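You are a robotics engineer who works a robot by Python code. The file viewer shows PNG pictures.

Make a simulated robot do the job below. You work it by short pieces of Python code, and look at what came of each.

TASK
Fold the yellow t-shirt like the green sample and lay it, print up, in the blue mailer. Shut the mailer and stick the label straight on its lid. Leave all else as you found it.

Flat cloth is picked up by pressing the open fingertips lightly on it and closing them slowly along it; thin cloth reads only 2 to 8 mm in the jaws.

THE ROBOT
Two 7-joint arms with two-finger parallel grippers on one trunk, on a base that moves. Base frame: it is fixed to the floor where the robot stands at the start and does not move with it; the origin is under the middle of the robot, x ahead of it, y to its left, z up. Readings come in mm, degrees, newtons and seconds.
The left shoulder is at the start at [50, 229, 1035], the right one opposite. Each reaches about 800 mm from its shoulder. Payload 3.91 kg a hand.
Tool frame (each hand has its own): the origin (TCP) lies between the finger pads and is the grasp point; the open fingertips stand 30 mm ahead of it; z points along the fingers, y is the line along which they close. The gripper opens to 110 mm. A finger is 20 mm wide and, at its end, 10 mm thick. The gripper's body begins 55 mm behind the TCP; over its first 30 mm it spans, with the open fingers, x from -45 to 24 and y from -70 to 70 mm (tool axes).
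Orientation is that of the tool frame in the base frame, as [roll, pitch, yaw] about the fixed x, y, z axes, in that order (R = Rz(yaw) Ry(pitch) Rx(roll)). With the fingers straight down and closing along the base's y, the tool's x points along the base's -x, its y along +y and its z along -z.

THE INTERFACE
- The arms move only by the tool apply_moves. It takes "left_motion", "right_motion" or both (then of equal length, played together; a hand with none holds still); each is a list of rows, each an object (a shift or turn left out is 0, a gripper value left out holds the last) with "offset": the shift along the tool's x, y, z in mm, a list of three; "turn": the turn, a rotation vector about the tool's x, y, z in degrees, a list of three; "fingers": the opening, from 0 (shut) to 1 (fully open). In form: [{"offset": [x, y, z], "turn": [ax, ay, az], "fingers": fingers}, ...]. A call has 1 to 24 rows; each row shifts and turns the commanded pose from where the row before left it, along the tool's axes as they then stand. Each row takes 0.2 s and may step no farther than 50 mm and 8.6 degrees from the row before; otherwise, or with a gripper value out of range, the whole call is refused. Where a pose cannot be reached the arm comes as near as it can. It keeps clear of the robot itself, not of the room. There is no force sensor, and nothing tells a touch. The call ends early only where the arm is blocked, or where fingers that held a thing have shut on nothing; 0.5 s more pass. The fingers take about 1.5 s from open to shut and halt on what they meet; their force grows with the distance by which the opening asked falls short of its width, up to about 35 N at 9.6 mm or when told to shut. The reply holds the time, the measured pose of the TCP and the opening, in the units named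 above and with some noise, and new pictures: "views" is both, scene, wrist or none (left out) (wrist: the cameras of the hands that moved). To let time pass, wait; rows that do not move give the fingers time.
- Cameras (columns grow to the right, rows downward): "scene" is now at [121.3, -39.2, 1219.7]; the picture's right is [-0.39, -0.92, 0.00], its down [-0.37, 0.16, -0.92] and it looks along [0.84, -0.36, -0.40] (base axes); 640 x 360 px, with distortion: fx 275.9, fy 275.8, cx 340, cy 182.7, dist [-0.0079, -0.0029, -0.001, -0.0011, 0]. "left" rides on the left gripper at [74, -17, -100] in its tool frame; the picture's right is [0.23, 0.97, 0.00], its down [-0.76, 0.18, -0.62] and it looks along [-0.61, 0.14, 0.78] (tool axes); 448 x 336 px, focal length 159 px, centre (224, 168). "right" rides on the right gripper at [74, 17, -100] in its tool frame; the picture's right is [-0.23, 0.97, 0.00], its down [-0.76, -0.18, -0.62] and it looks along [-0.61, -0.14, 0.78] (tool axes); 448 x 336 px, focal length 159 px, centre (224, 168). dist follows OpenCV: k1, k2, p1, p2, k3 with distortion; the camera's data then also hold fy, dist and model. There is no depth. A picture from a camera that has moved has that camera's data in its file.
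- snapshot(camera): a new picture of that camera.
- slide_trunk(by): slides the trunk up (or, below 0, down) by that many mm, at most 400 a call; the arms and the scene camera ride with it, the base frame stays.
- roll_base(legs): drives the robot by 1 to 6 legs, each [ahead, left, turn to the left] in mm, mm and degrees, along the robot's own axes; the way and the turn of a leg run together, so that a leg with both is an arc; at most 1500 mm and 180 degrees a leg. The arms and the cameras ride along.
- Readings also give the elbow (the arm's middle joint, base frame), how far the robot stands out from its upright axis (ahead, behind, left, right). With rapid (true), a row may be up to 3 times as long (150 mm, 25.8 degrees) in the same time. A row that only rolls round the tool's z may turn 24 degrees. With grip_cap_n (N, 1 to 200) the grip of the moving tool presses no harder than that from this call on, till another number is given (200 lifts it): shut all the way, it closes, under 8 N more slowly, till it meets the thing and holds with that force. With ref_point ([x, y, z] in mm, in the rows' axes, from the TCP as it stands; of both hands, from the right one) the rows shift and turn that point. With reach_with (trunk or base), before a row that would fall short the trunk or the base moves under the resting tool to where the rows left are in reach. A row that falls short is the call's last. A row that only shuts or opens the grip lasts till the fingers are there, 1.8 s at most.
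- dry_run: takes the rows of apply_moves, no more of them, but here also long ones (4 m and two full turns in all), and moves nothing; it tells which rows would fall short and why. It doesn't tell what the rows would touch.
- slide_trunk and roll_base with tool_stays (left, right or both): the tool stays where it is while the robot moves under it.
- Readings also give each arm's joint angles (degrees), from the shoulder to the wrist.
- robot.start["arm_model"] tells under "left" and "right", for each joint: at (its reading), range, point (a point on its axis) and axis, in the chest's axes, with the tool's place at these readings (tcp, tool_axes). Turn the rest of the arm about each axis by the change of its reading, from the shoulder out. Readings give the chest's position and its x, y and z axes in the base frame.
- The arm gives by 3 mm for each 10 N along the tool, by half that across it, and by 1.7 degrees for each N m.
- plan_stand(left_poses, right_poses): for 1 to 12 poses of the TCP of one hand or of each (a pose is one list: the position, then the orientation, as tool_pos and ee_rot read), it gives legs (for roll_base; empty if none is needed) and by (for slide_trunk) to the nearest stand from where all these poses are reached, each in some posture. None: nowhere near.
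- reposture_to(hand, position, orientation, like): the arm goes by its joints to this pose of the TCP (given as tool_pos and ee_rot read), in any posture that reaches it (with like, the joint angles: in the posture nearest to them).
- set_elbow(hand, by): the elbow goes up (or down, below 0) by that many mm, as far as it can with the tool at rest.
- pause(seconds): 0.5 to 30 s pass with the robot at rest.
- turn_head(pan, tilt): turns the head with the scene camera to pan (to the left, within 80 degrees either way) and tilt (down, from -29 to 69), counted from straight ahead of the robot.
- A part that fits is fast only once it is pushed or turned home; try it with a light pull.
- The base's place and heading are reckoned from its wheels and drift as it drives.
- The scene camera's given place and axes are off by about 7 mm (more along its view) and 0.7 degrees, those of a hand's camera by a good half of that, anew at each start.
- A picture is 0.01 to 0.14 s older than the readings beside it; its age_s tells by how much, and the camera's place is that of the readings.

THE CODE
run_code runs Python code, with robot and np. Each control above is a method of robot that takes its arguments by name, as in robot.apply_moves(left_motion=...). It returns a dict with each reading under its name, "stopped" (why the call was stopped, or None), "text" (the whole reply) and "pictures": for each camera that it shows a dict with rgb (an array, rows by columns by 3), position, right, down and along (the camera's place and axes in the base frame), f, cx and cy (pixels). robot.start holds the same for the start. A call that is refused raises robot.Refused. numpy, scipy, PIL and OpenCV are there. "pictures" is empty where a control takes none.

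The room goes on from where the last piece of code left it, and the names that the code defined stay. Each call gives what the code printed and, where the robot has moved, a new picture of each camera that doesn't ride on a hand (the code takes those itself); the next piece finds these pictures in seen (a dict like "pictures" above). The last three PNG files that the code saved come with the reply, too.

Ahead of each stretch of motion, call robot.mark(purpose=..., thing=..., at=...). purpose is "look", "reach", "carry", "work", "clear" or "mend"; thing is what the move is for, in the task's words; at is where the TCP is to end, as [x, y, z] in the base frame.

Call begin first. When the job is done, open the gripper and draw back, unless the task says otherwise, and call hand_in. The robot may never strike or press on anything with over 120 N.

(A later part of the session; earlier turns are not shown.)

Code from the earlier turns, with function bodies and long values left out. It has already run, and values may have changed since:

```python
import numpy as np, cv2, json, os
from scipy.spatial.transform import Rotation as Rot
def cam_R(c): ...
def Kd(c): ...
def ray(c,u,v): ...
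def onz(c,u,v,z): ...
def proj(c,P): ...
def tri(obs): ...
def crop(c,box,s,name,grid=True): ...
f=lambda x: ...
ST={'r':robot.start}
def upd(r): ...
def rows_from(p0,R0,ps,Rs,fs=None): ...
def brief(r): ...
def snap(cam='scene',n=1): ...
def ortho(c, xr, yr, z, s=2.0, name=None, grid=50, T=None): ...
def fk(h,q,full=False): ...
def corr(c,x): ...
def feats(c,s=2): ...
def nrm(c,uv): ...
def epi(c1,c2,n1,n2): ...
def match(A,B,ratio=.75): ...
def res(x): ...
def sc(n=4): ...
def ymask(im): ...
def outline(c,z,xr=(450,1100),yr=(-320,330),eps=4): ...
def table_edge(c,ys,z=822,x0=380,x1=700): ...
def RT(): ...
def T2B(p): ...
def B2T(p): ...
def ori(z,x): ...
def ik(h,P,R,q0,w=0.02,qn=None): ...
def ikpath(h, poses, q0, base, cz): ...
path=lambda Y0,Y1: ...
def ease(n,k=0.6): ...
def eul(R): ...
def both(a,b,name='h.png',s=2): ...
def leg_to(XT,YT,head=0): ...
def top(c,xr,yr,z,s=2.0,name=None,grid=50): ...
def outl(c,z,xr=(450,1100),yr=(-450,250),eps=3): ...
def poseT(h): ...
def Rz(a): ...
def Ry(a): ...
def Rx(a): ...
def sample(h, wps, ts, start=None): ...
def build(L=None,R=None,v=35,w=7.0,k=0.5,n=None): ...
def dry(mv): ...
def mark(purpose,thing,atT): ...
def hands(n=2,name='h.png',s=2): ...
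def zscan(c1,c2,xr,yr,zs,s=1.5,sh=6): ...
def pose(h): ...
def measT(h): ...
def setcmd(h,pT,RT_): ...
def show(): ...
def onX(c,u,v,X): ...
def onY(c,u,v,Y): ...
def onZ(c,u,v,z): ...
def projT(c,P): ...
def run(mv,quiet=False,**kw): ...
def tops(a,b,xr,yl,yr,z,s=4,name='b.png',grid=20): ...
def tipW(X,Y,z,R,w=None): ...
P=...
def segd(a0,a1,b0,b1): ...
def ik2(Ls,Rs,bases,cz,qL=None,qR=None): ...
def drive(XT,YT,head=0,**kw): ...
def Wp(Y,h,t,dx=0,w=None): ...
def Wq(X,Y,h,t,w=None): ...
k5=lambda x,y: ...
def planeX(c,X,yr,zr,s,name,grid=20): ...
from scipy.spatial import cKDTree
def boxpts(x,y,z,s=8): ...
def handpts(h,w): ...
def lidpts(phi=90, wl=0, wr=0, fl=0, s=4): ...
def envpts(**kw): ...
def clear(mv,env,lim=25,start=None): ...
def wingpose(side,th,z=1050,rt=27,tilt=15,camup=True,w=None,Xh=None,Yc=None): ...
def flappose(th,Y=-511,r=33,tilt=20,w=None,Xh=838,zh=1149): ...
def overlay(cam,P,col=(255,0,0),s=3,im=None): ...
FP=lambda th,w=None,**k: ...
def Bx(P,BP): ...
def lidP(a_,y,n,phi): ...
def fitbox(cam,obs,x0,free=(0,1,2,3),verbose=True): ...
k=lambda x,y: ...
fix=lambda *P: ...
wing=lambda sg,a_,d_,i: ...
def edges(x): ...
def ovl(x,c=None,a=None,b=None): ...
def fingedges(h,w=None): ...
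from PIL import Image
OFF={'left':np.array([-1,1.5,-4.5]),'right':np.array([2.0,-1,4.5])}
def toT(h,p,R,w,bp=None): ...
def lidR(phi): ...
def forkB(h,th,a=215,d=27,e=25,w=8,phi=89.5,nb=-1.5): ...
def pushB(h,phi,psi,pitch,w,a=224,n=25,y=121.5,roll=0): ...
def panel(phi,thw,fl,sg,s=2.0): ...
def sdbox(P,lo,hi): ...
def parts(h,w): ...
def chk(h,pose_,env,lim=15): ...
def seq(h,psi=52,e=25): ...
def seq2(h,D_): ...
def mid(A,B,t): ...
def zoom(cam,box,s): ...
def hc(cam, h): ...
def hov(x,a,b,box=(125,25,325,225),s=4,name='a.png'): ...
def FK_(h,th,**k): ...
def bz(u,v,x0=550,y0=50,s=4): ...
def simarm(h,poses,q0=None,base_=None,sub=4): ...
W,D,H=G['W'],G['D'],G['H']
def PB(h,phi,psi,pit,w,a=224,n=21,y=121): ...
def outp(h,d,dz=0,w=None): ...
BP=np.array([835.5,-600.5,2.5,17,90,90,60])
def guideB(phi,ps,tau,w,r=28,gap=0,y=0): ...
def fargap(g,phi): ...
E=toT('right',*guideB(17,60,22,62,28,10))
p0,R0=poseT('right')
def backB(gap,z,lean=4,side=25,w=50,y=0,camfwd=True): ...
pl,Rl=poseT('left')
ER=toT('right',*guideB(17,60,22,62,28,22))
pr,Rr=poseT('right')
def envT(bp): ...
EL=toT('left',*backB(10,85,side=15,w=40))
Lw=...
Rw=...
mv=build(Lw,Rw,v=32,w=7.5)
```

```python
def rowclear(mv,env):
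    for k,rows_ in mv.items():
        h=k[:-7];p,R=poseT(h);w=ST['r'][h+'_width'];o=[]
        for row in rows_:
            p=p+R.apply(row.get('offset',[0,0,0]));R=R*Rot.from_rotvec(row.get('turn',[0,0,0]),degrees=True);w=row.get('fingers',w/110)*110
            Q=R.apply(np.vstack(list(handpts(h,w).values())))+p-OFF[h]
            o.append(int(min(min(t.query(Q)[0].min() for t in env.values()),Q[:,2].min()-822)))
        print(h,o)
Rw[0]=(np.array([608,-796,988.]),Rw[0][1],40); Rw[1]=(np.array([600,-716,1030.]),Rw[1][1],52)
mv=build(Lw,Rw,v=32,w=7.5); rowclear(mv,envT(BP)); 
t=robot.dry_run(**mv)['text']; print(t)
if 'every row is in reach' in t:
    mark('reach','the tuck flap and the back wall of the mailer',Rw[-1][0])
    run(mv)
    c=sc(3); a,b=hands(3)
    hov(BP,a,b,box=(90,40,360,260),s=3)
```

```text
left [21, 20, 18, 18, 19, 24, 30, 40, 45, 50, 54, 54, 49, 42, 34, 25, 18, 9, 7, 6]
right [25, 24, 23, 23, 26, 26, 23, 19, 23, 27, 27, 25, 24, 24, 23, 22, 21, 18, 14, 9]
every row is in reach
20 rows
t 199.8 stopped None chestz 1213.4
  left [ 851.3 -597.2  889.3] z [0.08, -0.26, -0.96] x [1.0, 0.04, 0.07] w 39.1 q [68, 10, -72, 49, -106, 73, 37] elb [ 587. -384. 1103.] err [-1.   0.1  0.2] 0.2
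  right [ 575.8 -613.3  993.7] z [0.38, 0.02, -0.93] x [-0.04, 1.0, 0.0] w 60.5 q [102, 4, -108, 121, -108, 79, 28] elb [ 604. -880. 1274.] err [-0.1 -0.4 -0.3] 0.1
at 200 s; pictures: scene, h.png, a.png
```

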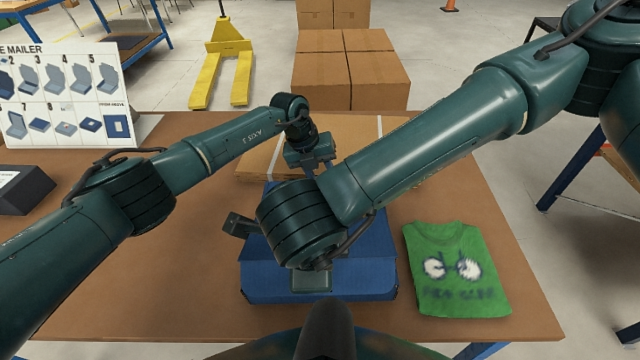

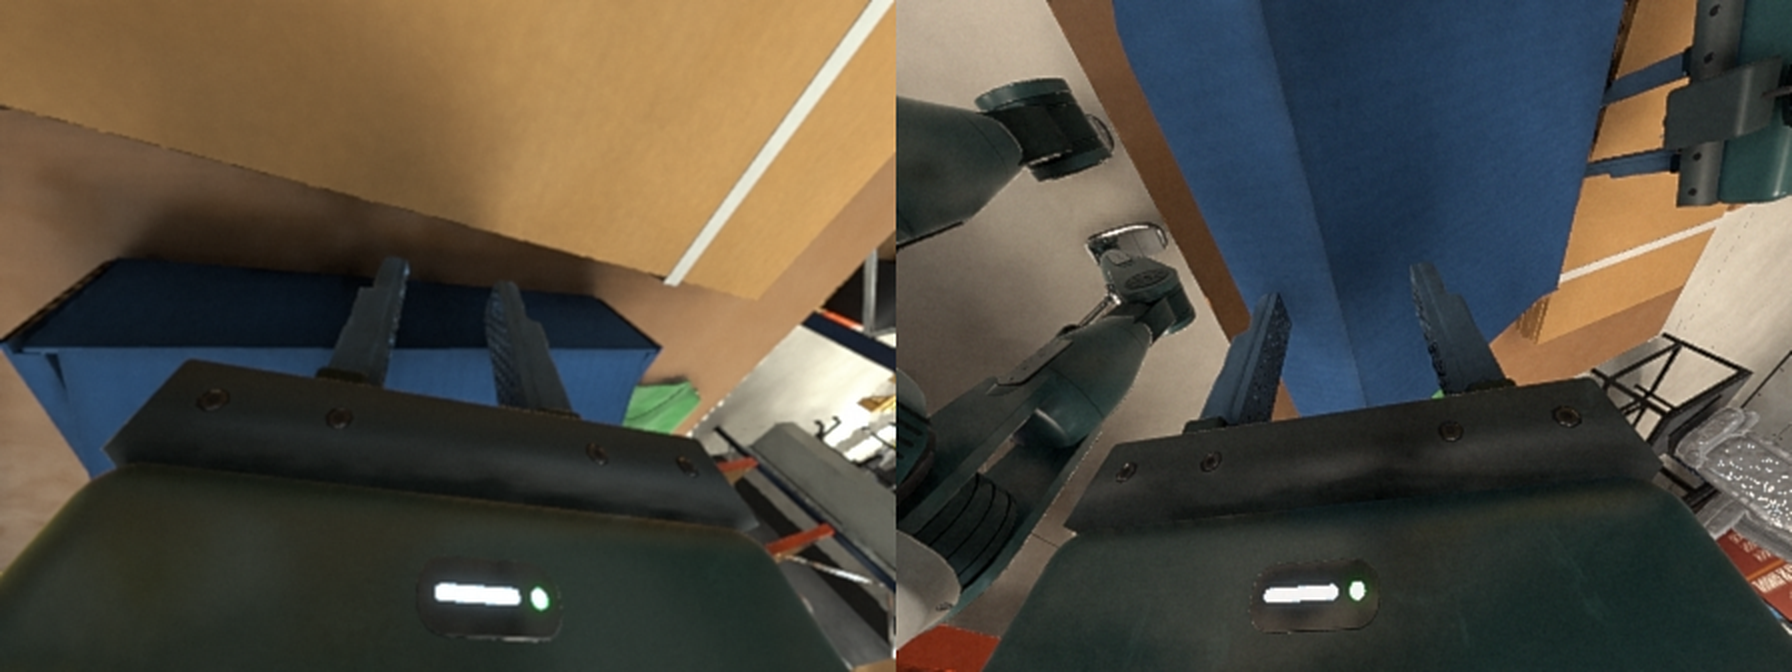

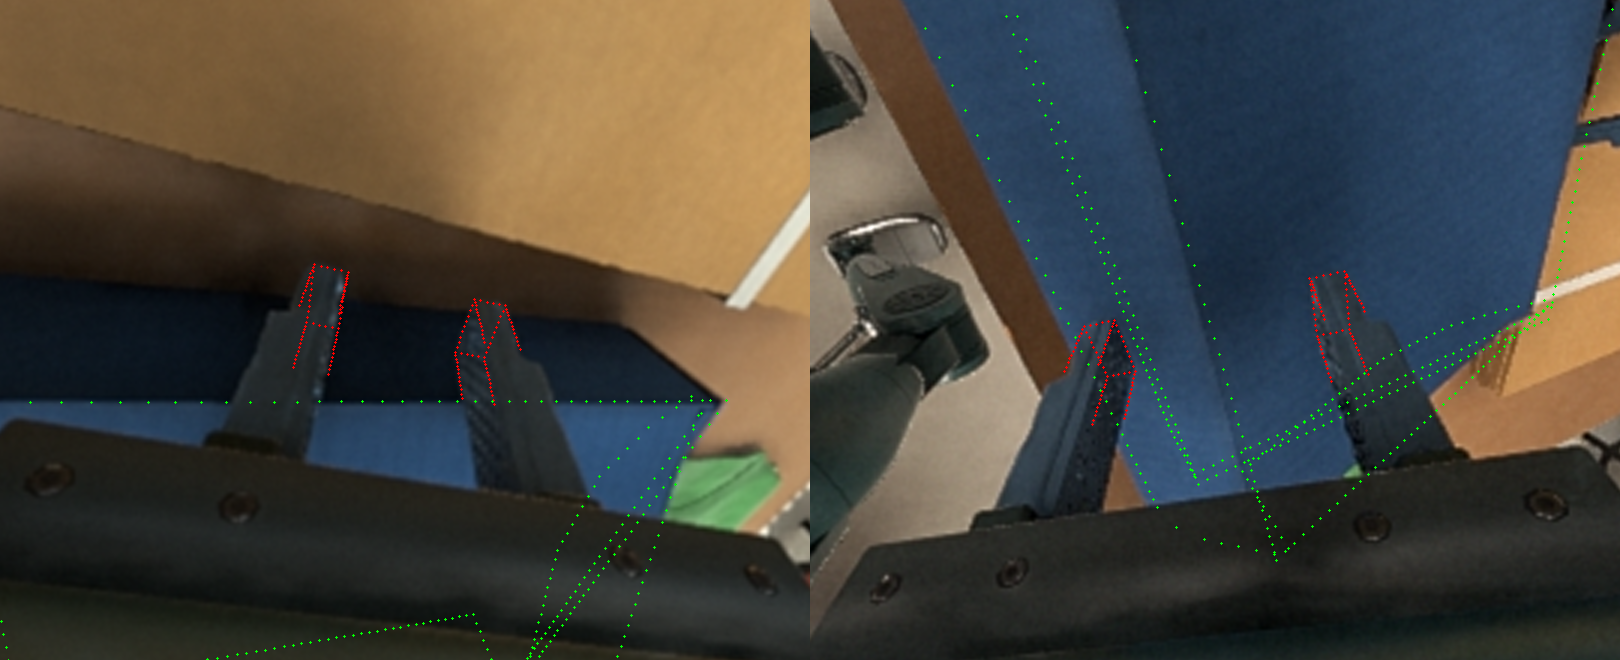

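```python
OFF['right']=np.array([0.0,-1,4.5])
LB=toT('left',*backB(1.2,42,side=15,w=40))
GW=lambda *x,**k: toT('right',*guideB(*x,**k))
Rw=[GW(17,60,22,60,28,0),GW(17,76,22,59),GW(17,92,22,57),GW(17,109,22,54)]
mv=build([LB]*4,Rw,v=6,w=4)
mark('work','tuck the front flap of the mailer lid',Rw[-1][0])
run(mv)
c=sc(3); a,b=hands(3)
x=BP.copy(); x[6]=109
hov(x,a,b,box=(90,40,360,260),s=3)
im=overlay(c,edges(x),col=(0,255,0),s=4); Image.fromarray(im[450:1350,750:1800]).save('b.png')
```

```text
7 rows
t 201.5 stopped None chestz 1213.3
  left [ 848.1 -596.9  888.9] z [0.08, -0.26, -0.96] x [1.0, 0.04, 0.07] w 39.1 q [68, 11, -72, 51, -106, 73, 38] elb [ 586. -379. 1101.] err [ 0.6  0.6 -0.2] 0.4
  right [ 594.6 -612.1  976. ] z [0.36, 0.01, -0.93] x [-0.05, 1.0, -0.0] w 55.2 q [100, 5, -110, 118, -110, 77, 24] elb [ 606. -884. 1262.] err [-1.9 -0.2 -0.6] 0.7
at 202 s; pictures: scene, h.png, a.png, b.png
```

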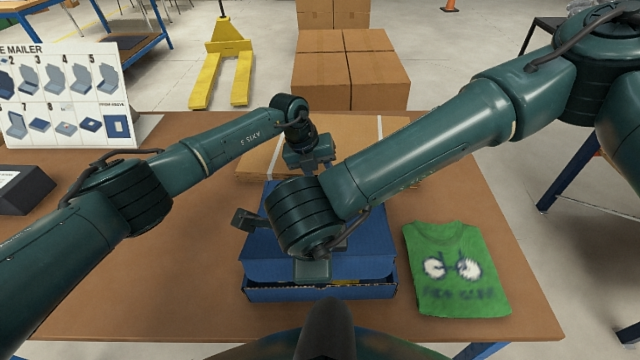

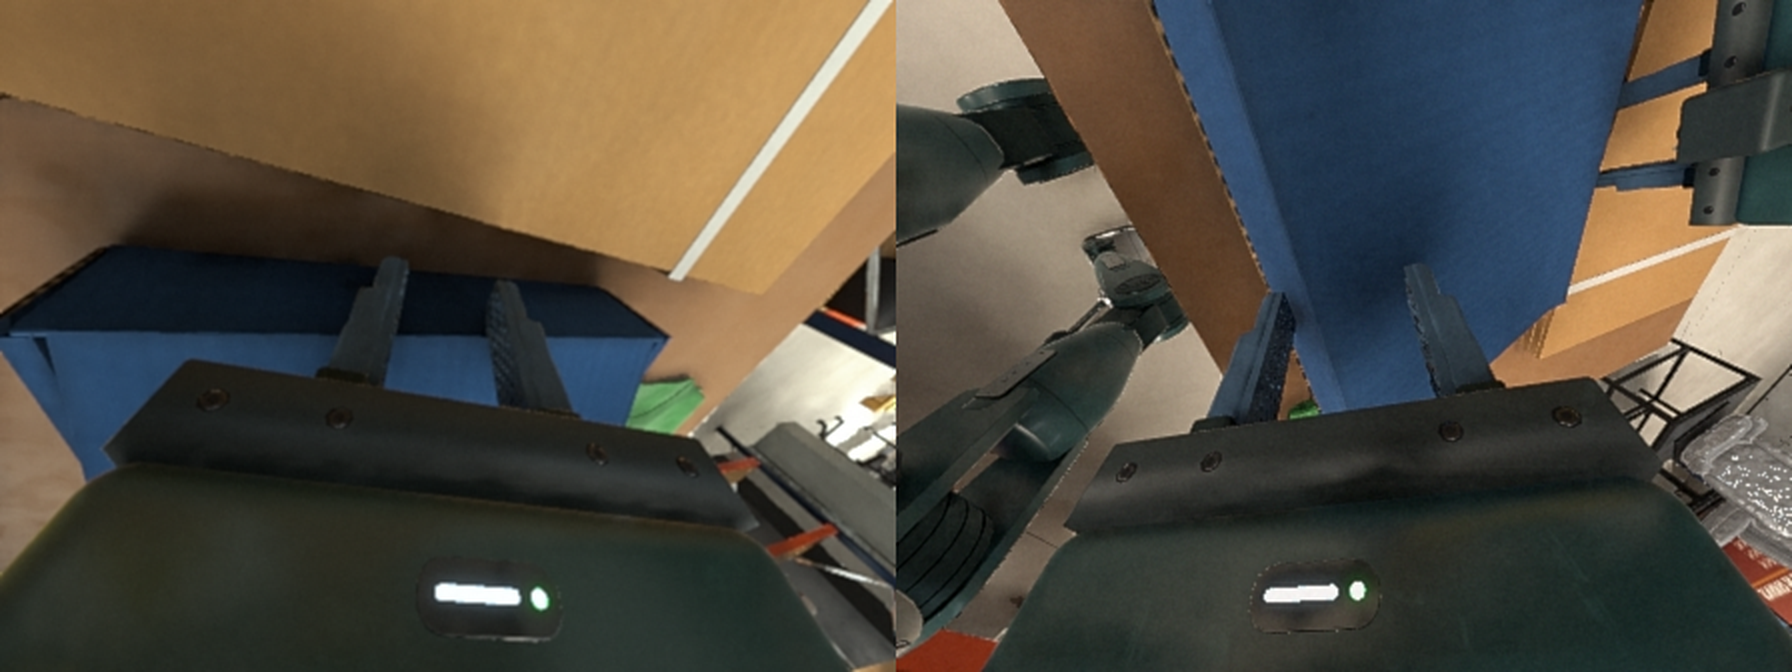

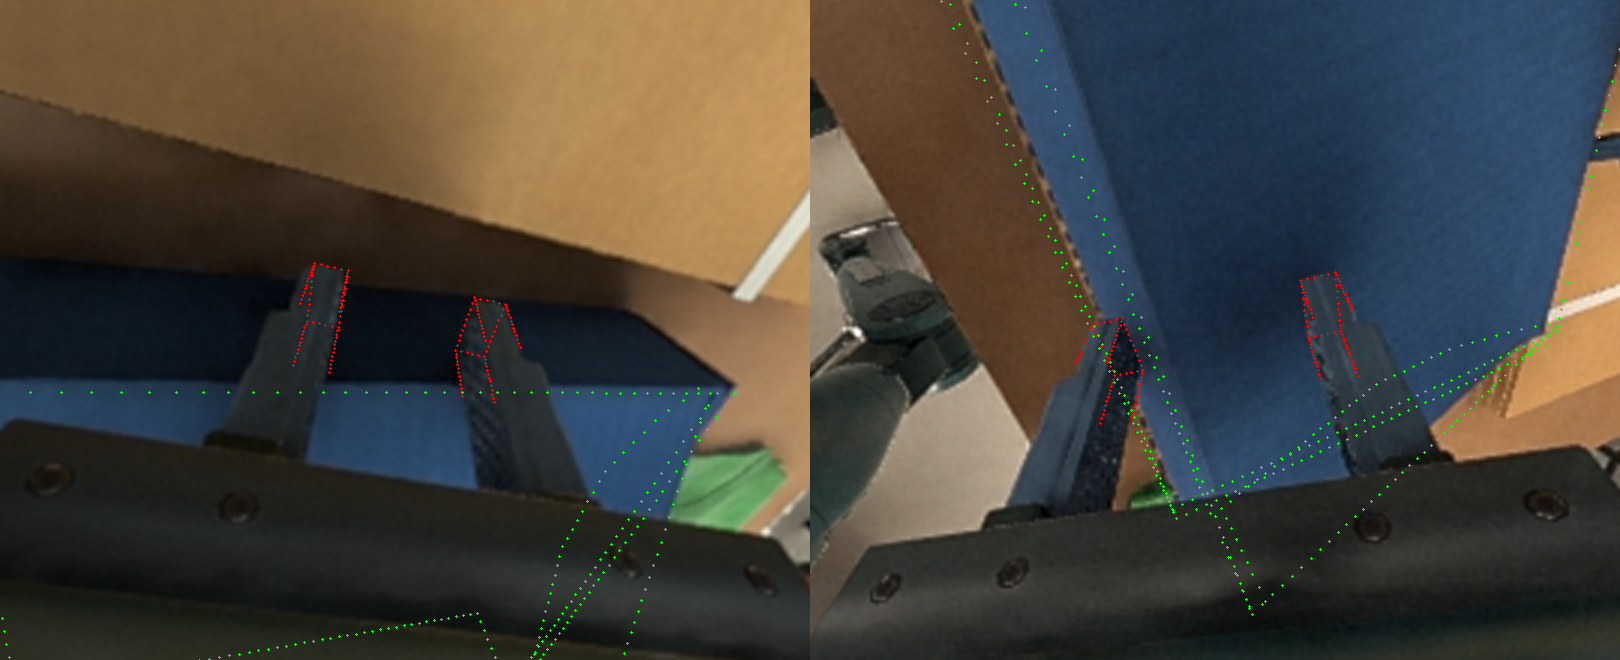

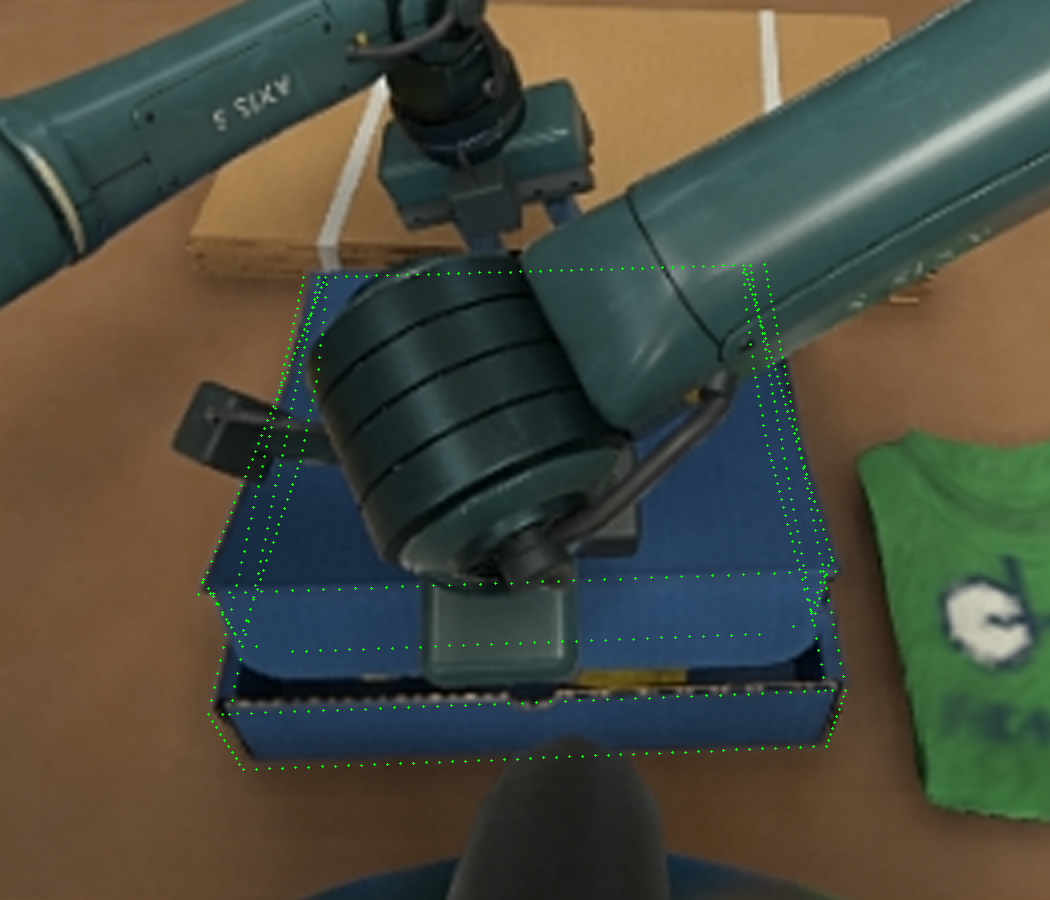

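```python
def linres(cam,P0,P1,uv):
    A,B=projT(cam,np.array([P0,P1])); d=(B-A)/np.linalg.norm(B-A); return (uv-A)@np.array([-d[1],d[0]])
def flapP(x,y,d=56,o=0): 
    t=np.radians(x[6]); return lidP(264+d*np.cos(t)+o*np.sin(t),y,d*np.sin(t)-o*np.cos(t),x[3])
z_=lambda u,v: bz(u,v,750,450)
obs=[(fix(-D,W,H),z_(216,707)),(fix(-D,-W,H),z_(843,683)),(fix(-D,W,0),z_(252,760)),(fix(-D,-W,0),z_(828,739)),
     (lambda x:lidP(264,127,-1.5,x[3]),z_(206,587)),(lambda x:lidP(264,-127,-1.5,x[3]),z_(838,570))]
x=fitbox(c,obs,BP)
for ps in(80,85,90,95,100,105):
    x[6]=ps; P0,P1=Bx(flapP(x,100,o=1.5),x[:3]),Bx(flapP(x,-100,o=1.5),x[:3])
    print(ps,np.round([linres(c,P0,P1,z_(*uv)) for uv in((300,679),(750,665))],1),'tip',flapP(x,0,o=1.5))
p,R=measT('right'); tip=p+R.apply([0,-55.2/2,30]); print('near tip in box',Rz(-x[2]).apply(tip-OFF['right']-[x[0],x[1],822]),'crease',lidP(264,0,0,x[3]))
```

```text
[ 839.2 -603.4    2.2   16.1   90.    90.    60. ] [-0.5, -0.6, 1.3, -0.0, -0.9, -0.0, 0.1, 0.1, -0.0, 0.4, -0.1, -0.4]
80 [-6.4 -6. ] tip [-279.6    0.    86.7]
85 [-4.4 -4. ] tip [-275.2    0.    84.6]
90 [-2.2 -1.9] tip [-270.6    0.    82.9]
95 [0.1 0.4] tip [-265.9    0.    81.6]
100 [2.6 2.8] tip [-261.1    0.    80.8]
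105 [5.1 5.4] tip [-256.2    0.    80.3]
near tip in box [-259.5    1.6  111.5] crease [-253.6    0.   136.3]
at 202 s; pictures: none, as the robot has not moved
```

```python
BP=np.array([839.2,-603,2.2,16.1,90,90,95]); BPc=BP+[2.8,0,0,0,0,0,0]
GW=lambda phi,ps,tau,w,r=25.5,gap=0: toT('right',*guideB(phi,ps,tau,w,r,gap,y=1.5),bp=BPc)
print(poseT('right')[0],GW(16.1,95,22,54)[0])
Rw=[GW(16,104,22,54),GW(14.8,110,22,54),GW(12.8,110,22,54)]
print([fargap(guideB(*x,25.5),x[0]) for x in((16,104,22,54),(12.8,110,22,54),(9,106,23,54))])
mv=build(None,Rw,v=5,w=4)
run(mv)
c=sc(3); b=snap('right',3); a=snap('left',1)
x=BP.copy(); x[3]=12.8; x[6]=110
hov(x,a,b,box=(90,40,360,260),s=3)
Image.fromarray(cv2.resize(c['rgb'],None,fx=4,fy=4,interpolation=cv2.INTER_CUBIC)[450:1350,750:1800]).save('c.png')
im=overlay(c,edges(x),col=(0,255,0),s=4); Image.fromarray(im[450:1350,750:1800]).save('b.png')
```

```text
[ 596.5 -611.9  976.6] [ 595.9 -612.   975.9]
[(np.float64(6.6), 217), (np.float64(4.8), 212), (np.float64(2.2), 213)]
5 rows
t 202.8 stopped None chestz 1213.3
  left [ 848.5 -596.8  889. ] z [0.08, -0.26, -0.96] x [1.0, 0.03, 0.07] w 39.1 q [68, 11, -72, 51, -106, 73, 38] elb [ 586. -379. 1102.] err [ 0.9  0.8 -0.1] 0.6
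  right [ 597.9 -612.1  960.1] z [0.36, 0.01, -0.93] x [-0.05, 1.0, -0.0] w 55.4 q [98, 5, -111, 116, -112, 76, 24] elb [ 608. -882. 1252.] err [-2.3 -0.3 -0.3] 0.9
at 203 s; pictures: scene, a.png, c.png, b.png
```

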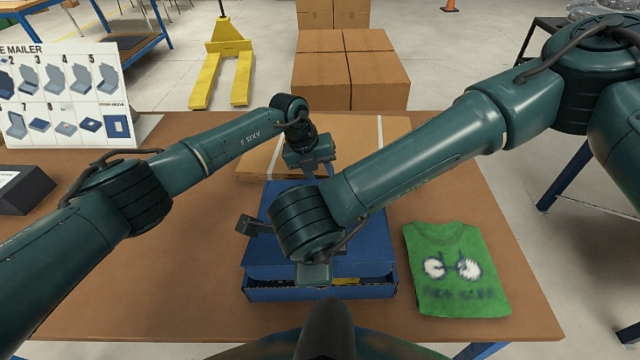

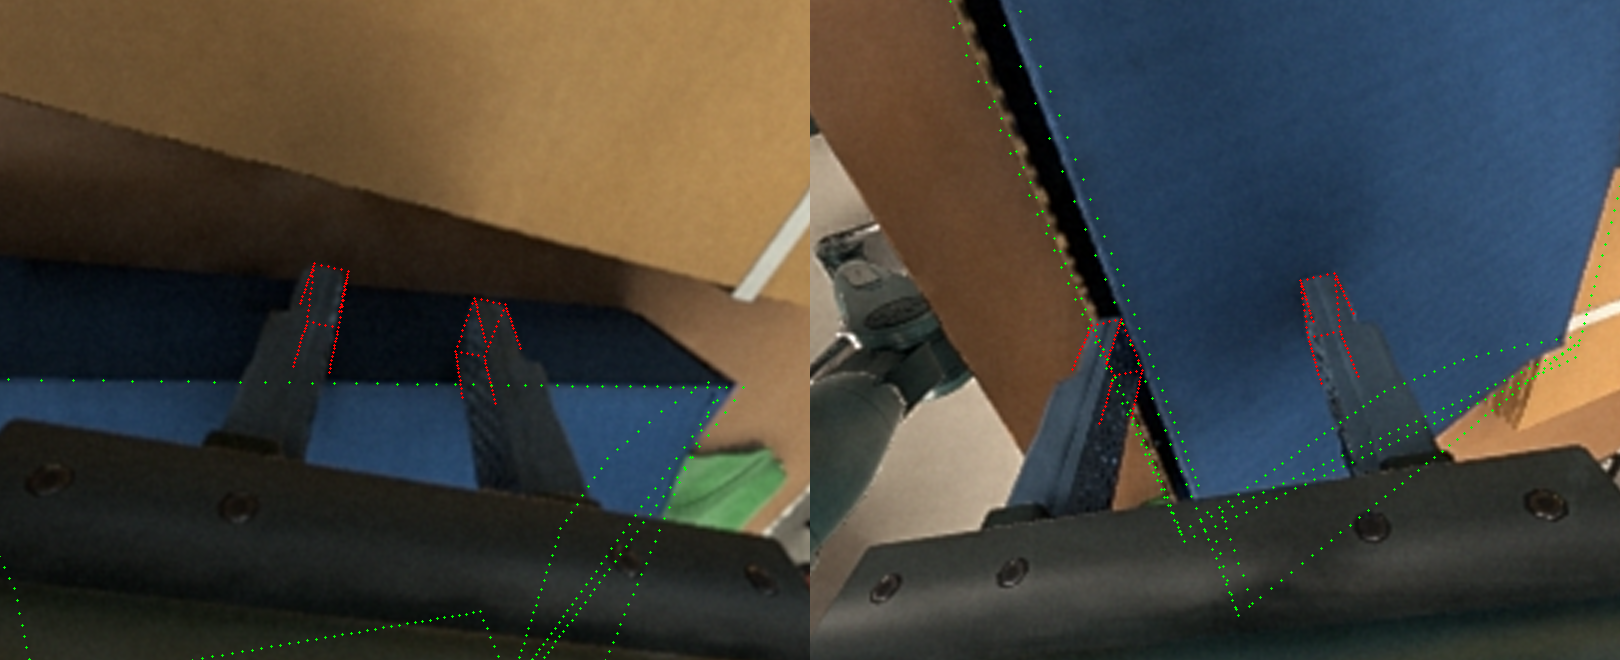

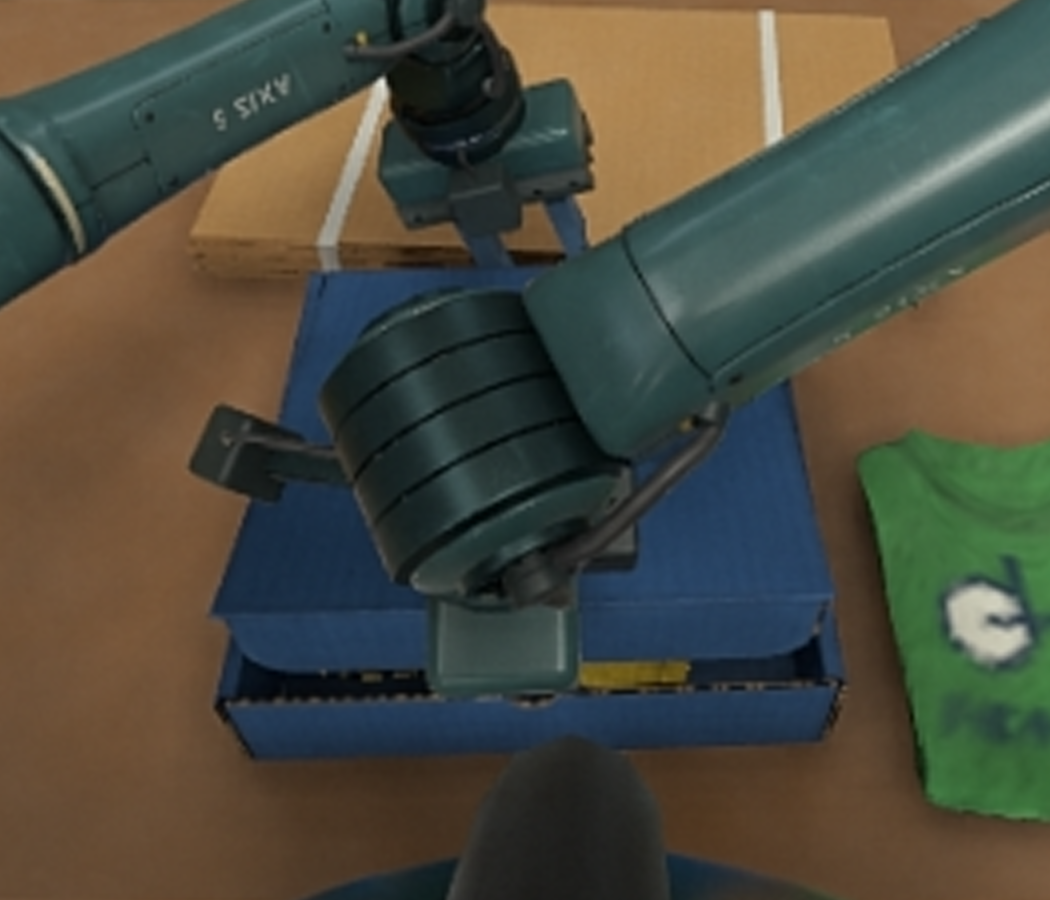

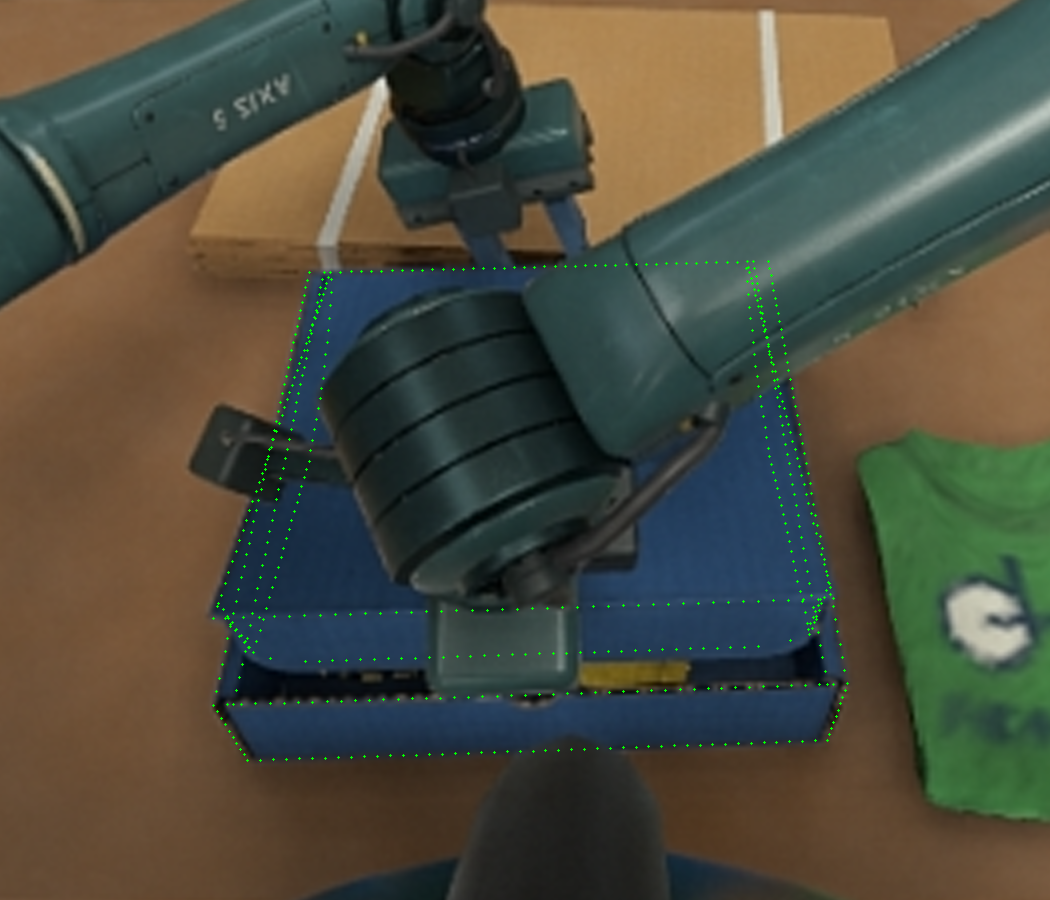

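```python
def pressB(phi,tau,w,a=212,gap=0,y=1.5):
    t=np.radians(tau); R=ori([np.sin(t),0,-np.cos(t)],[0,1,0]); fw=np.array([np.cos(t),0,np.sin(t)])
    lift=max(0,-10*np.sin(np.radians(tau+phi)))
    return lidP(a,y,-1.5-gap-lift,phi)-fw*w/2-30*R.apply([0,0,1]),R,w
PW=lambda *x,**k: toT('right',*pressB(*x,**k),bp=BP+[1,0,0,0,0,0,0])
Rw=[GW(10.5,110,22,54),GW(8.3,108,22,54),PW(7.2,16,62,a=211),PW(5,8,66,a=211),PW(2.5,1,66,a=211),PW(0,-5,66,a=211)]
for w_ in Rw:
    p,R,w=w_; fw=R.apply([0,1,0]); fw*=np.sign(fw[0]); tb=lambda q:np.round(Rz(-BP[2]).apply(q-OFF['right']-[BP[0],BP[1],885]),1)
    print('near in/out',tb(p+R.apply([0,0,30])-fw*w/2),tb(p+R.apply([0,0,30])-fw*(w/2+10)),'far',tb(p+R.apply([0,0,30])+fw*w/2))
mv=build(None,Rw,v=6.5,w=4); dry(mv)
```

```text
near in/out [-254.1    1.4   22.7] [-263.3    1.4   19. ] far [-204.     1.4   42.9]
near in/out [-255.6    1.4   12.7] [-264.9    1.4    9. ] far [-205.6    1.4   33. ]
near in/out [-267.7    1.5   10.8] [-277.4    1.5    8.1] far [-208.1    1.5   27.9]
near in/out [-274.4    1.5   10.7] [-284.3    1.5    9.3] far [-209.1    1.5   19.9]
near in/out [-275.7    1.5    9.6] [-285.7    1.5    9.4] far [-209.7    1.5   10.7]
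near in/out [-275.7    1.5    8.1] [-285.7    1.5    9. ] far [-210.     1.5    2.4]
13 rows: every row is in reach
at 203 s; pictures: scene
```

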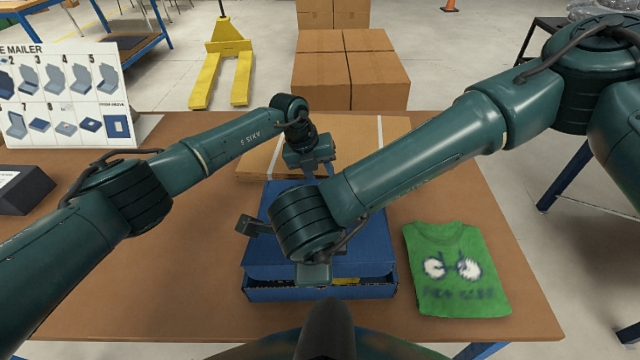

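```python
mark('work','press the mailer lid shut',Rw[-1][0])
run(mv)
c=sc(3); b=snap('right',3); a=snap('left',3)
x=BP.copy(); x[3]=0; x[6]=90
both(a,b,'h.png',2)
Image.fromarray(cv2.resize(c['rgb'],None,fx=4,fy=4,interpolation=cv2.INTER_CUBIC)[450:1350,750:1800]).save('c.png')
im=overlay(c,edges(x),col=(0,255,0),s=4); Image.fromarray(im[450:1350,750:1800]).save('b.png')
```

```text
13 rows
t 205.8 stopped None chestz 1213.3
  left [ 846.3 -597.5  889.2] z [0.08, -0.26, -0.96] x [1.0, 0.04, 0.07] w 39.1 q [68, 11, -72, 51, -106, 73, 38] elb [ 585. -379. 1101.] err [-1.2  0.   0.1] 0.2
  right [ 598.7 -611.4  925.4] z [-0.08, 0.0, -1.0] x [-0.04, 1.0, 0.01] w 66.9 q [89, 8, -107, 100, -89, 73, -1] elb [ 609. -899. 1204.] err [-0.3  0.4  0.8] 0.4
at 206 s; pictures: scene, h.png, c.png, b.png
```

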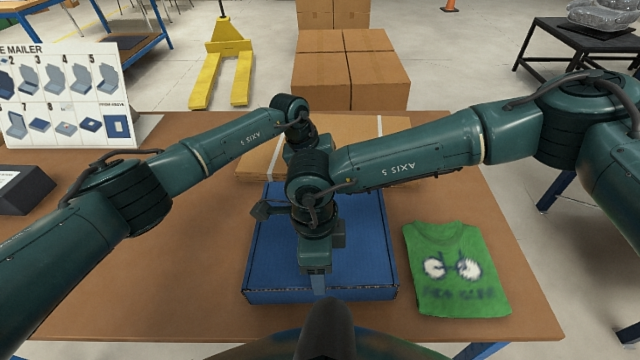

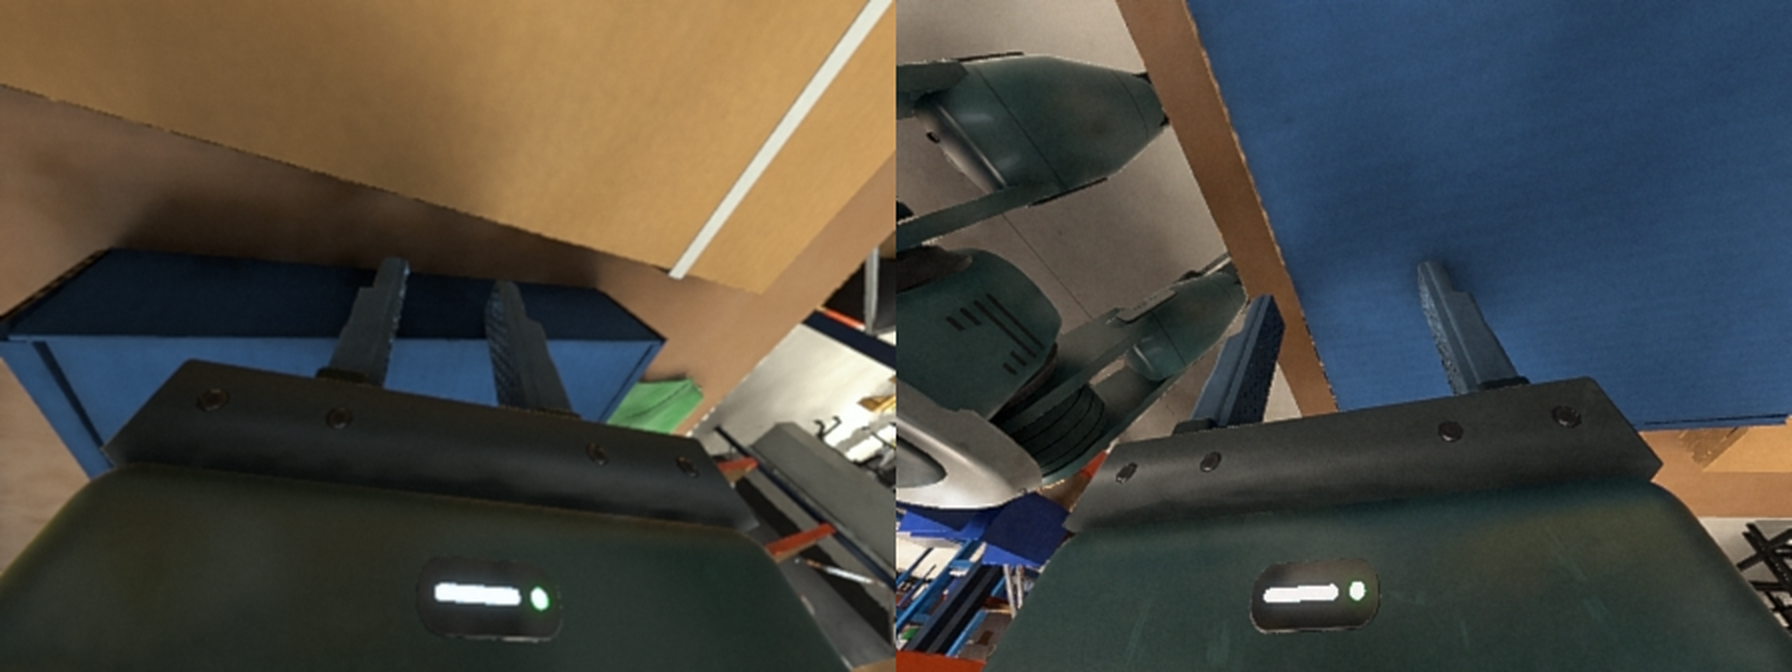

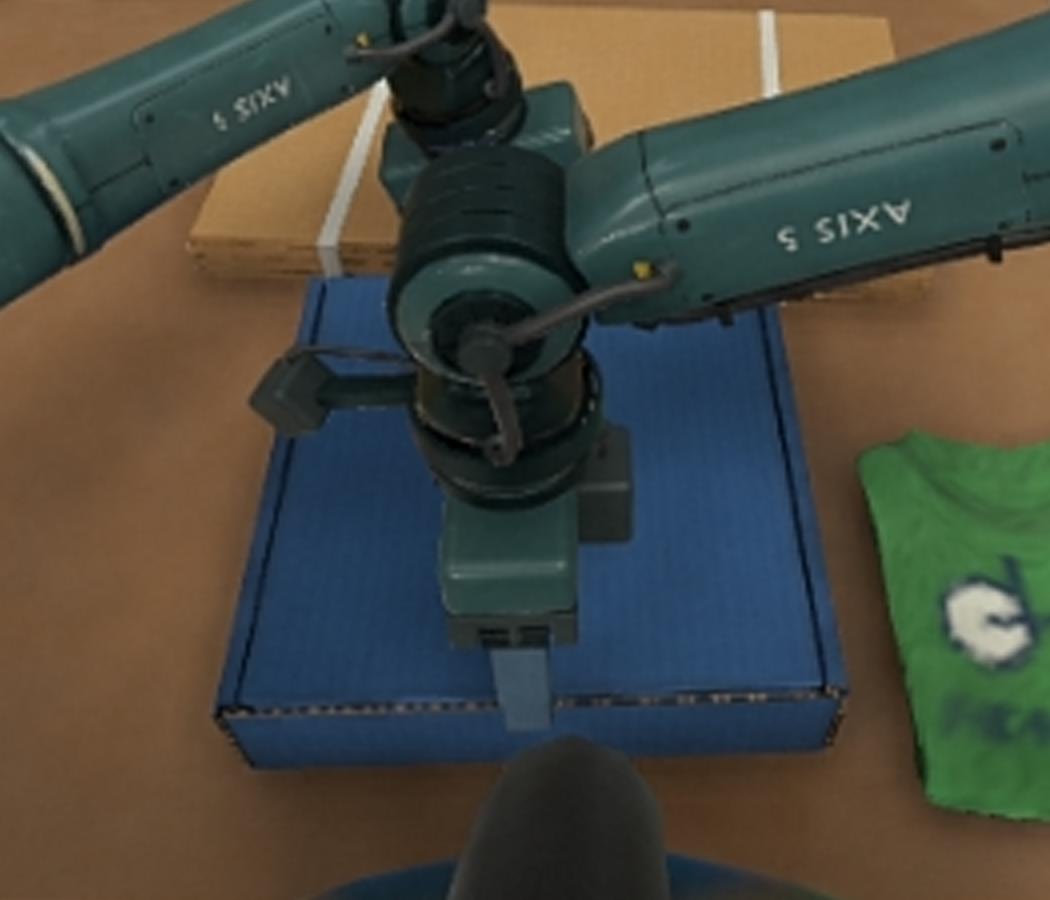

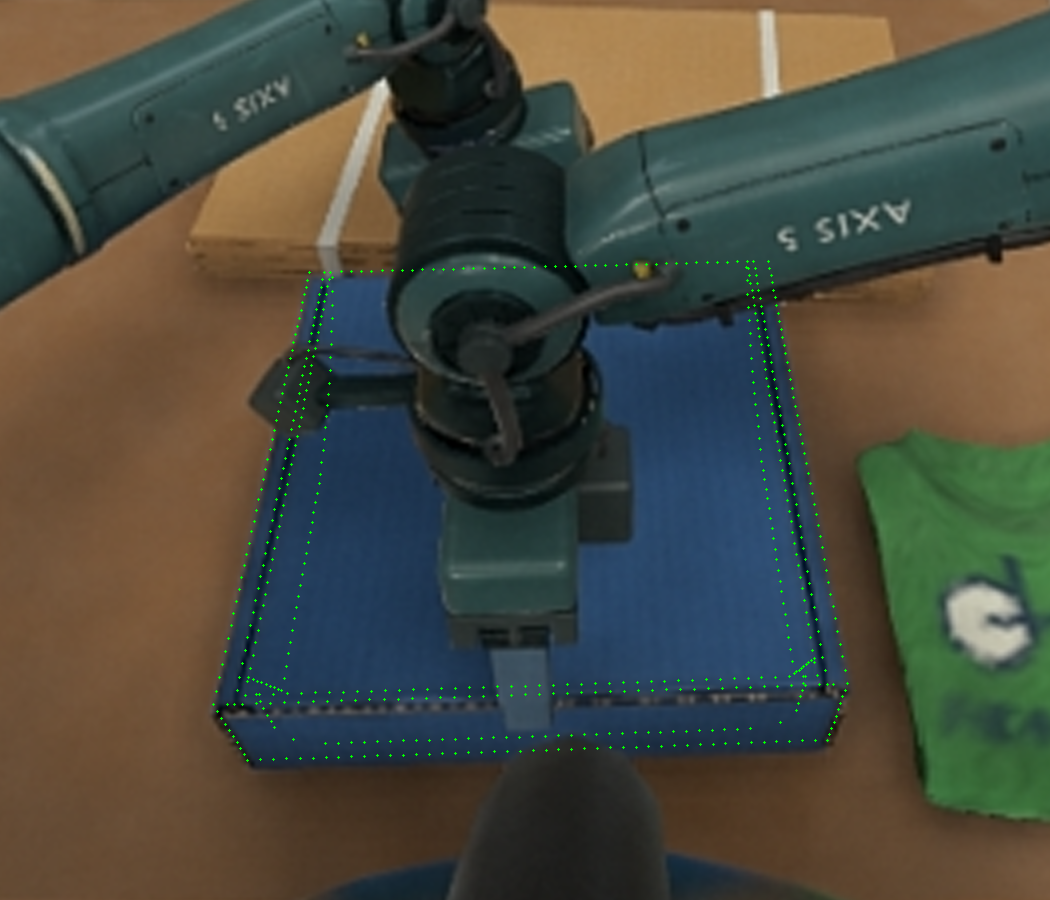

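```python
p,R=poseT('right')
run(build(None,[(p+[0,0,-3],R,None)],v=2,n=2))
c=sc(4)
Image.fromarray(cv2.resize(c['rgb'][270:312,235:405],None,fx=10,fy=10,interpolation=cv2.INTER_CUBIC)).save('c.png')
```

```text
2 rows
t 206.5 stopped None chestz 1213.4
  left [ 846.2 -597.6  889.3] z [0.08, -0.26, -0.96] x [1.0, 0.04, 0.07] w 39.1 q [68, 11, -72, 51, -106, 73, 38] elb [ 585. -379. 1101.] err [-1.3 -0.1  0.2] 0.2
  right [ 598.9 -611.5  923. ] z [-0.08, 0.0, -1.0] x [-0.04, 1.0, 0.01] w 66.7 q [89, 8, -108, 100, -89, 73, -1] elb [ 609. -899. 1202.] err [-0.2  0.2  1.4] 0.4
at 207 s; pictures: scene, c.png
```

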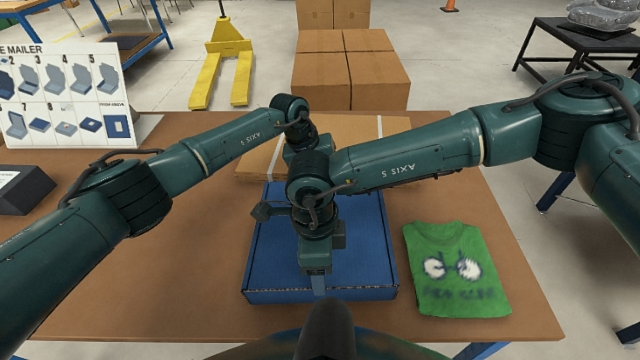

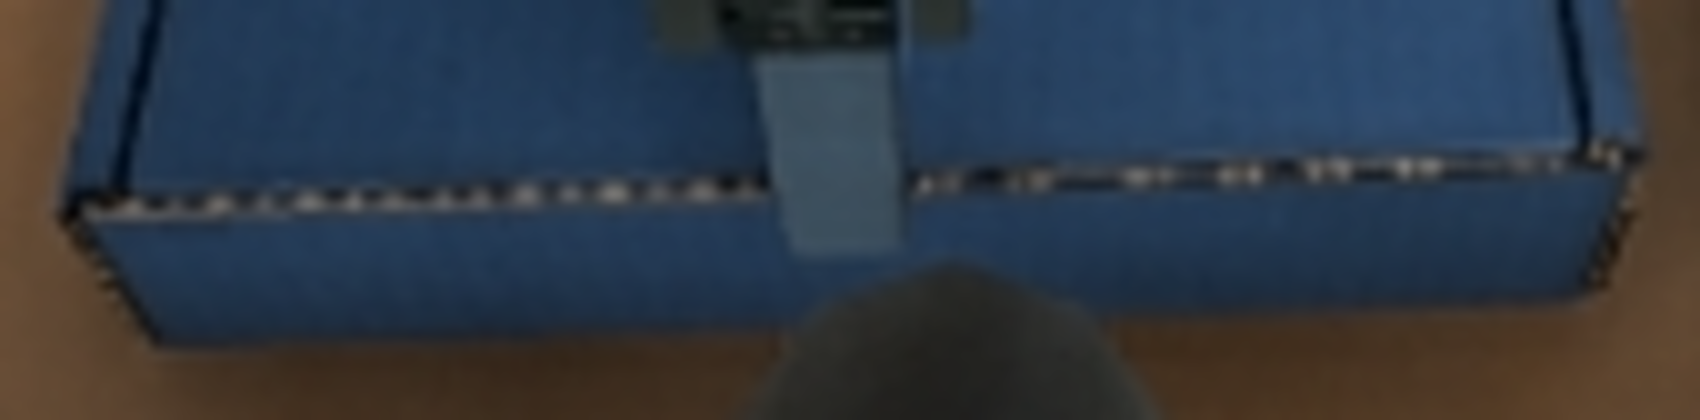

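```python
p,R=poseT('right')
run(build(None,[(p+[0,0,-2.2],R,None)],v=3,n=1))
c=sc(4)
Image.fromarray(cv2.resize(c['rgb'][270:312,235:405],None,fx=10,fy=10,interpolation=cv2.INTER_CUBIC)).save('c.png')
print(robot.start.keys())
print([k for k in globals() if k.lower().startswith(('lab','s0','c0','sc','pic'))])
```

```text
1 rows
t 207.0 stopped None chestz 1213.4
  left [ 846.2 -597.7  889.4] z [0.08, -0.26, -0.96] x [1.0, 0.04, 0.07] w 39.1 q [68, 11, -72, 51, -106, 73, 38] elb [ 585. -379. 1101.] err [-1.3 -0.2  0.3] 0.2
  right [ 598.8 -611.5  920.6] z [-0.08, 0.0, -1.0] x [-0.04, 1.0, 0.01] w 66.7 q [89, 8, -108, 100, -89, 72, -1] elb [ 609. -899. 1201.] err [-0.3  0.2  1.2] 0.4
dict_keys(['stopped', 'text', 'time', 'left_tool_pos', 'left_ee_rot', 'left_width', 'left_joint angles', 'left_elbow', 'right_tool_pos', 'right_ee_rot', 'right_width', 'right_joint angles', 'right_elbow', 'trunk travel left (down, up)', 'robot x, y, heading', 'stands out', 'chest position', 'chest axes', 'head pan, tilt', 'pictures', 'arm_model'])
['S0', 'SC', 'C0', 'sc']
at 207 s; pictures: scene, c.png
```

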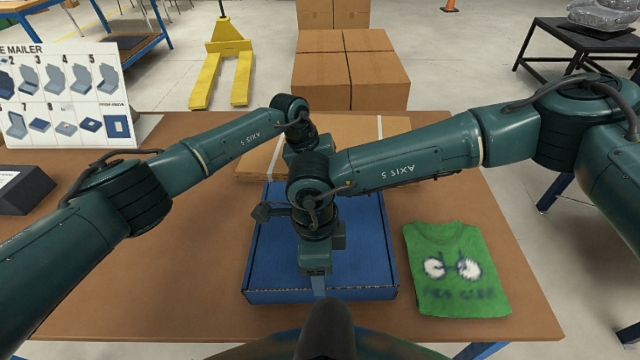

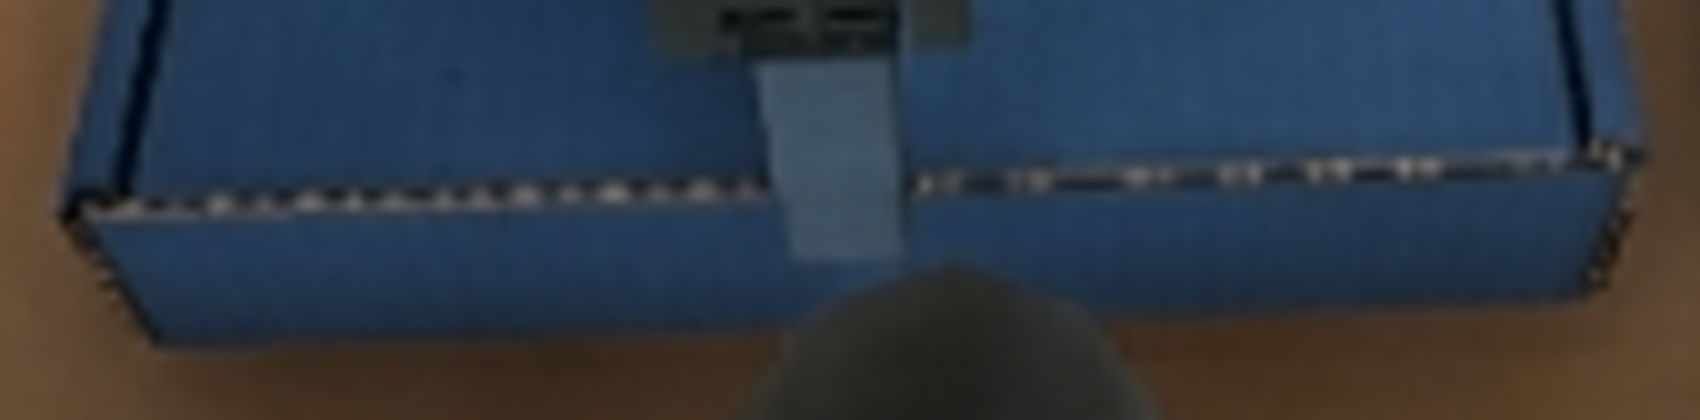

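```python
cands={}
for k,v in list(globals().items()):
    if isinstance(v,dict) and 'rgb' in v and 'position' in v: cands[k]=v
    elif isinstance(v,dict):
        for k2,v2 in v.items():
            if isinstance(v2,dict) and 'rgb' in v2: cands[f'{k}.{k2}']=v2
    elif isinstance(v,list):
        for k2,v2 in enumerate(v):
            if isinstance(v2,dict) and 'rgb' in v2: cands[f'{k}.{k2}']=v2
P=np.array([[800,200,890.]])
for k,v in cands.items():
    d_=T2B(P)[0]-v['position']
    if d_@v['along']>50:
        uv=projT(v,P)[0]; h_,w_=v['rgb'].shape[:2]
        if 0<uv[0]<w_ and 0<uv[1]<h_: print(k,np.round(uv),'dist',round(np.linalg.norm(d_)),np.round(B2T(v['position'])),w_)
```

```text
Traceback (most recent call last):
  File "code103", line 5, in <module>
    for k2,v2 in v.items():
                 ~~~~~~~^^
RuntimeError: dictionary changed size during iteration
at 207 s; pictures: none, as the robot has not moved
```

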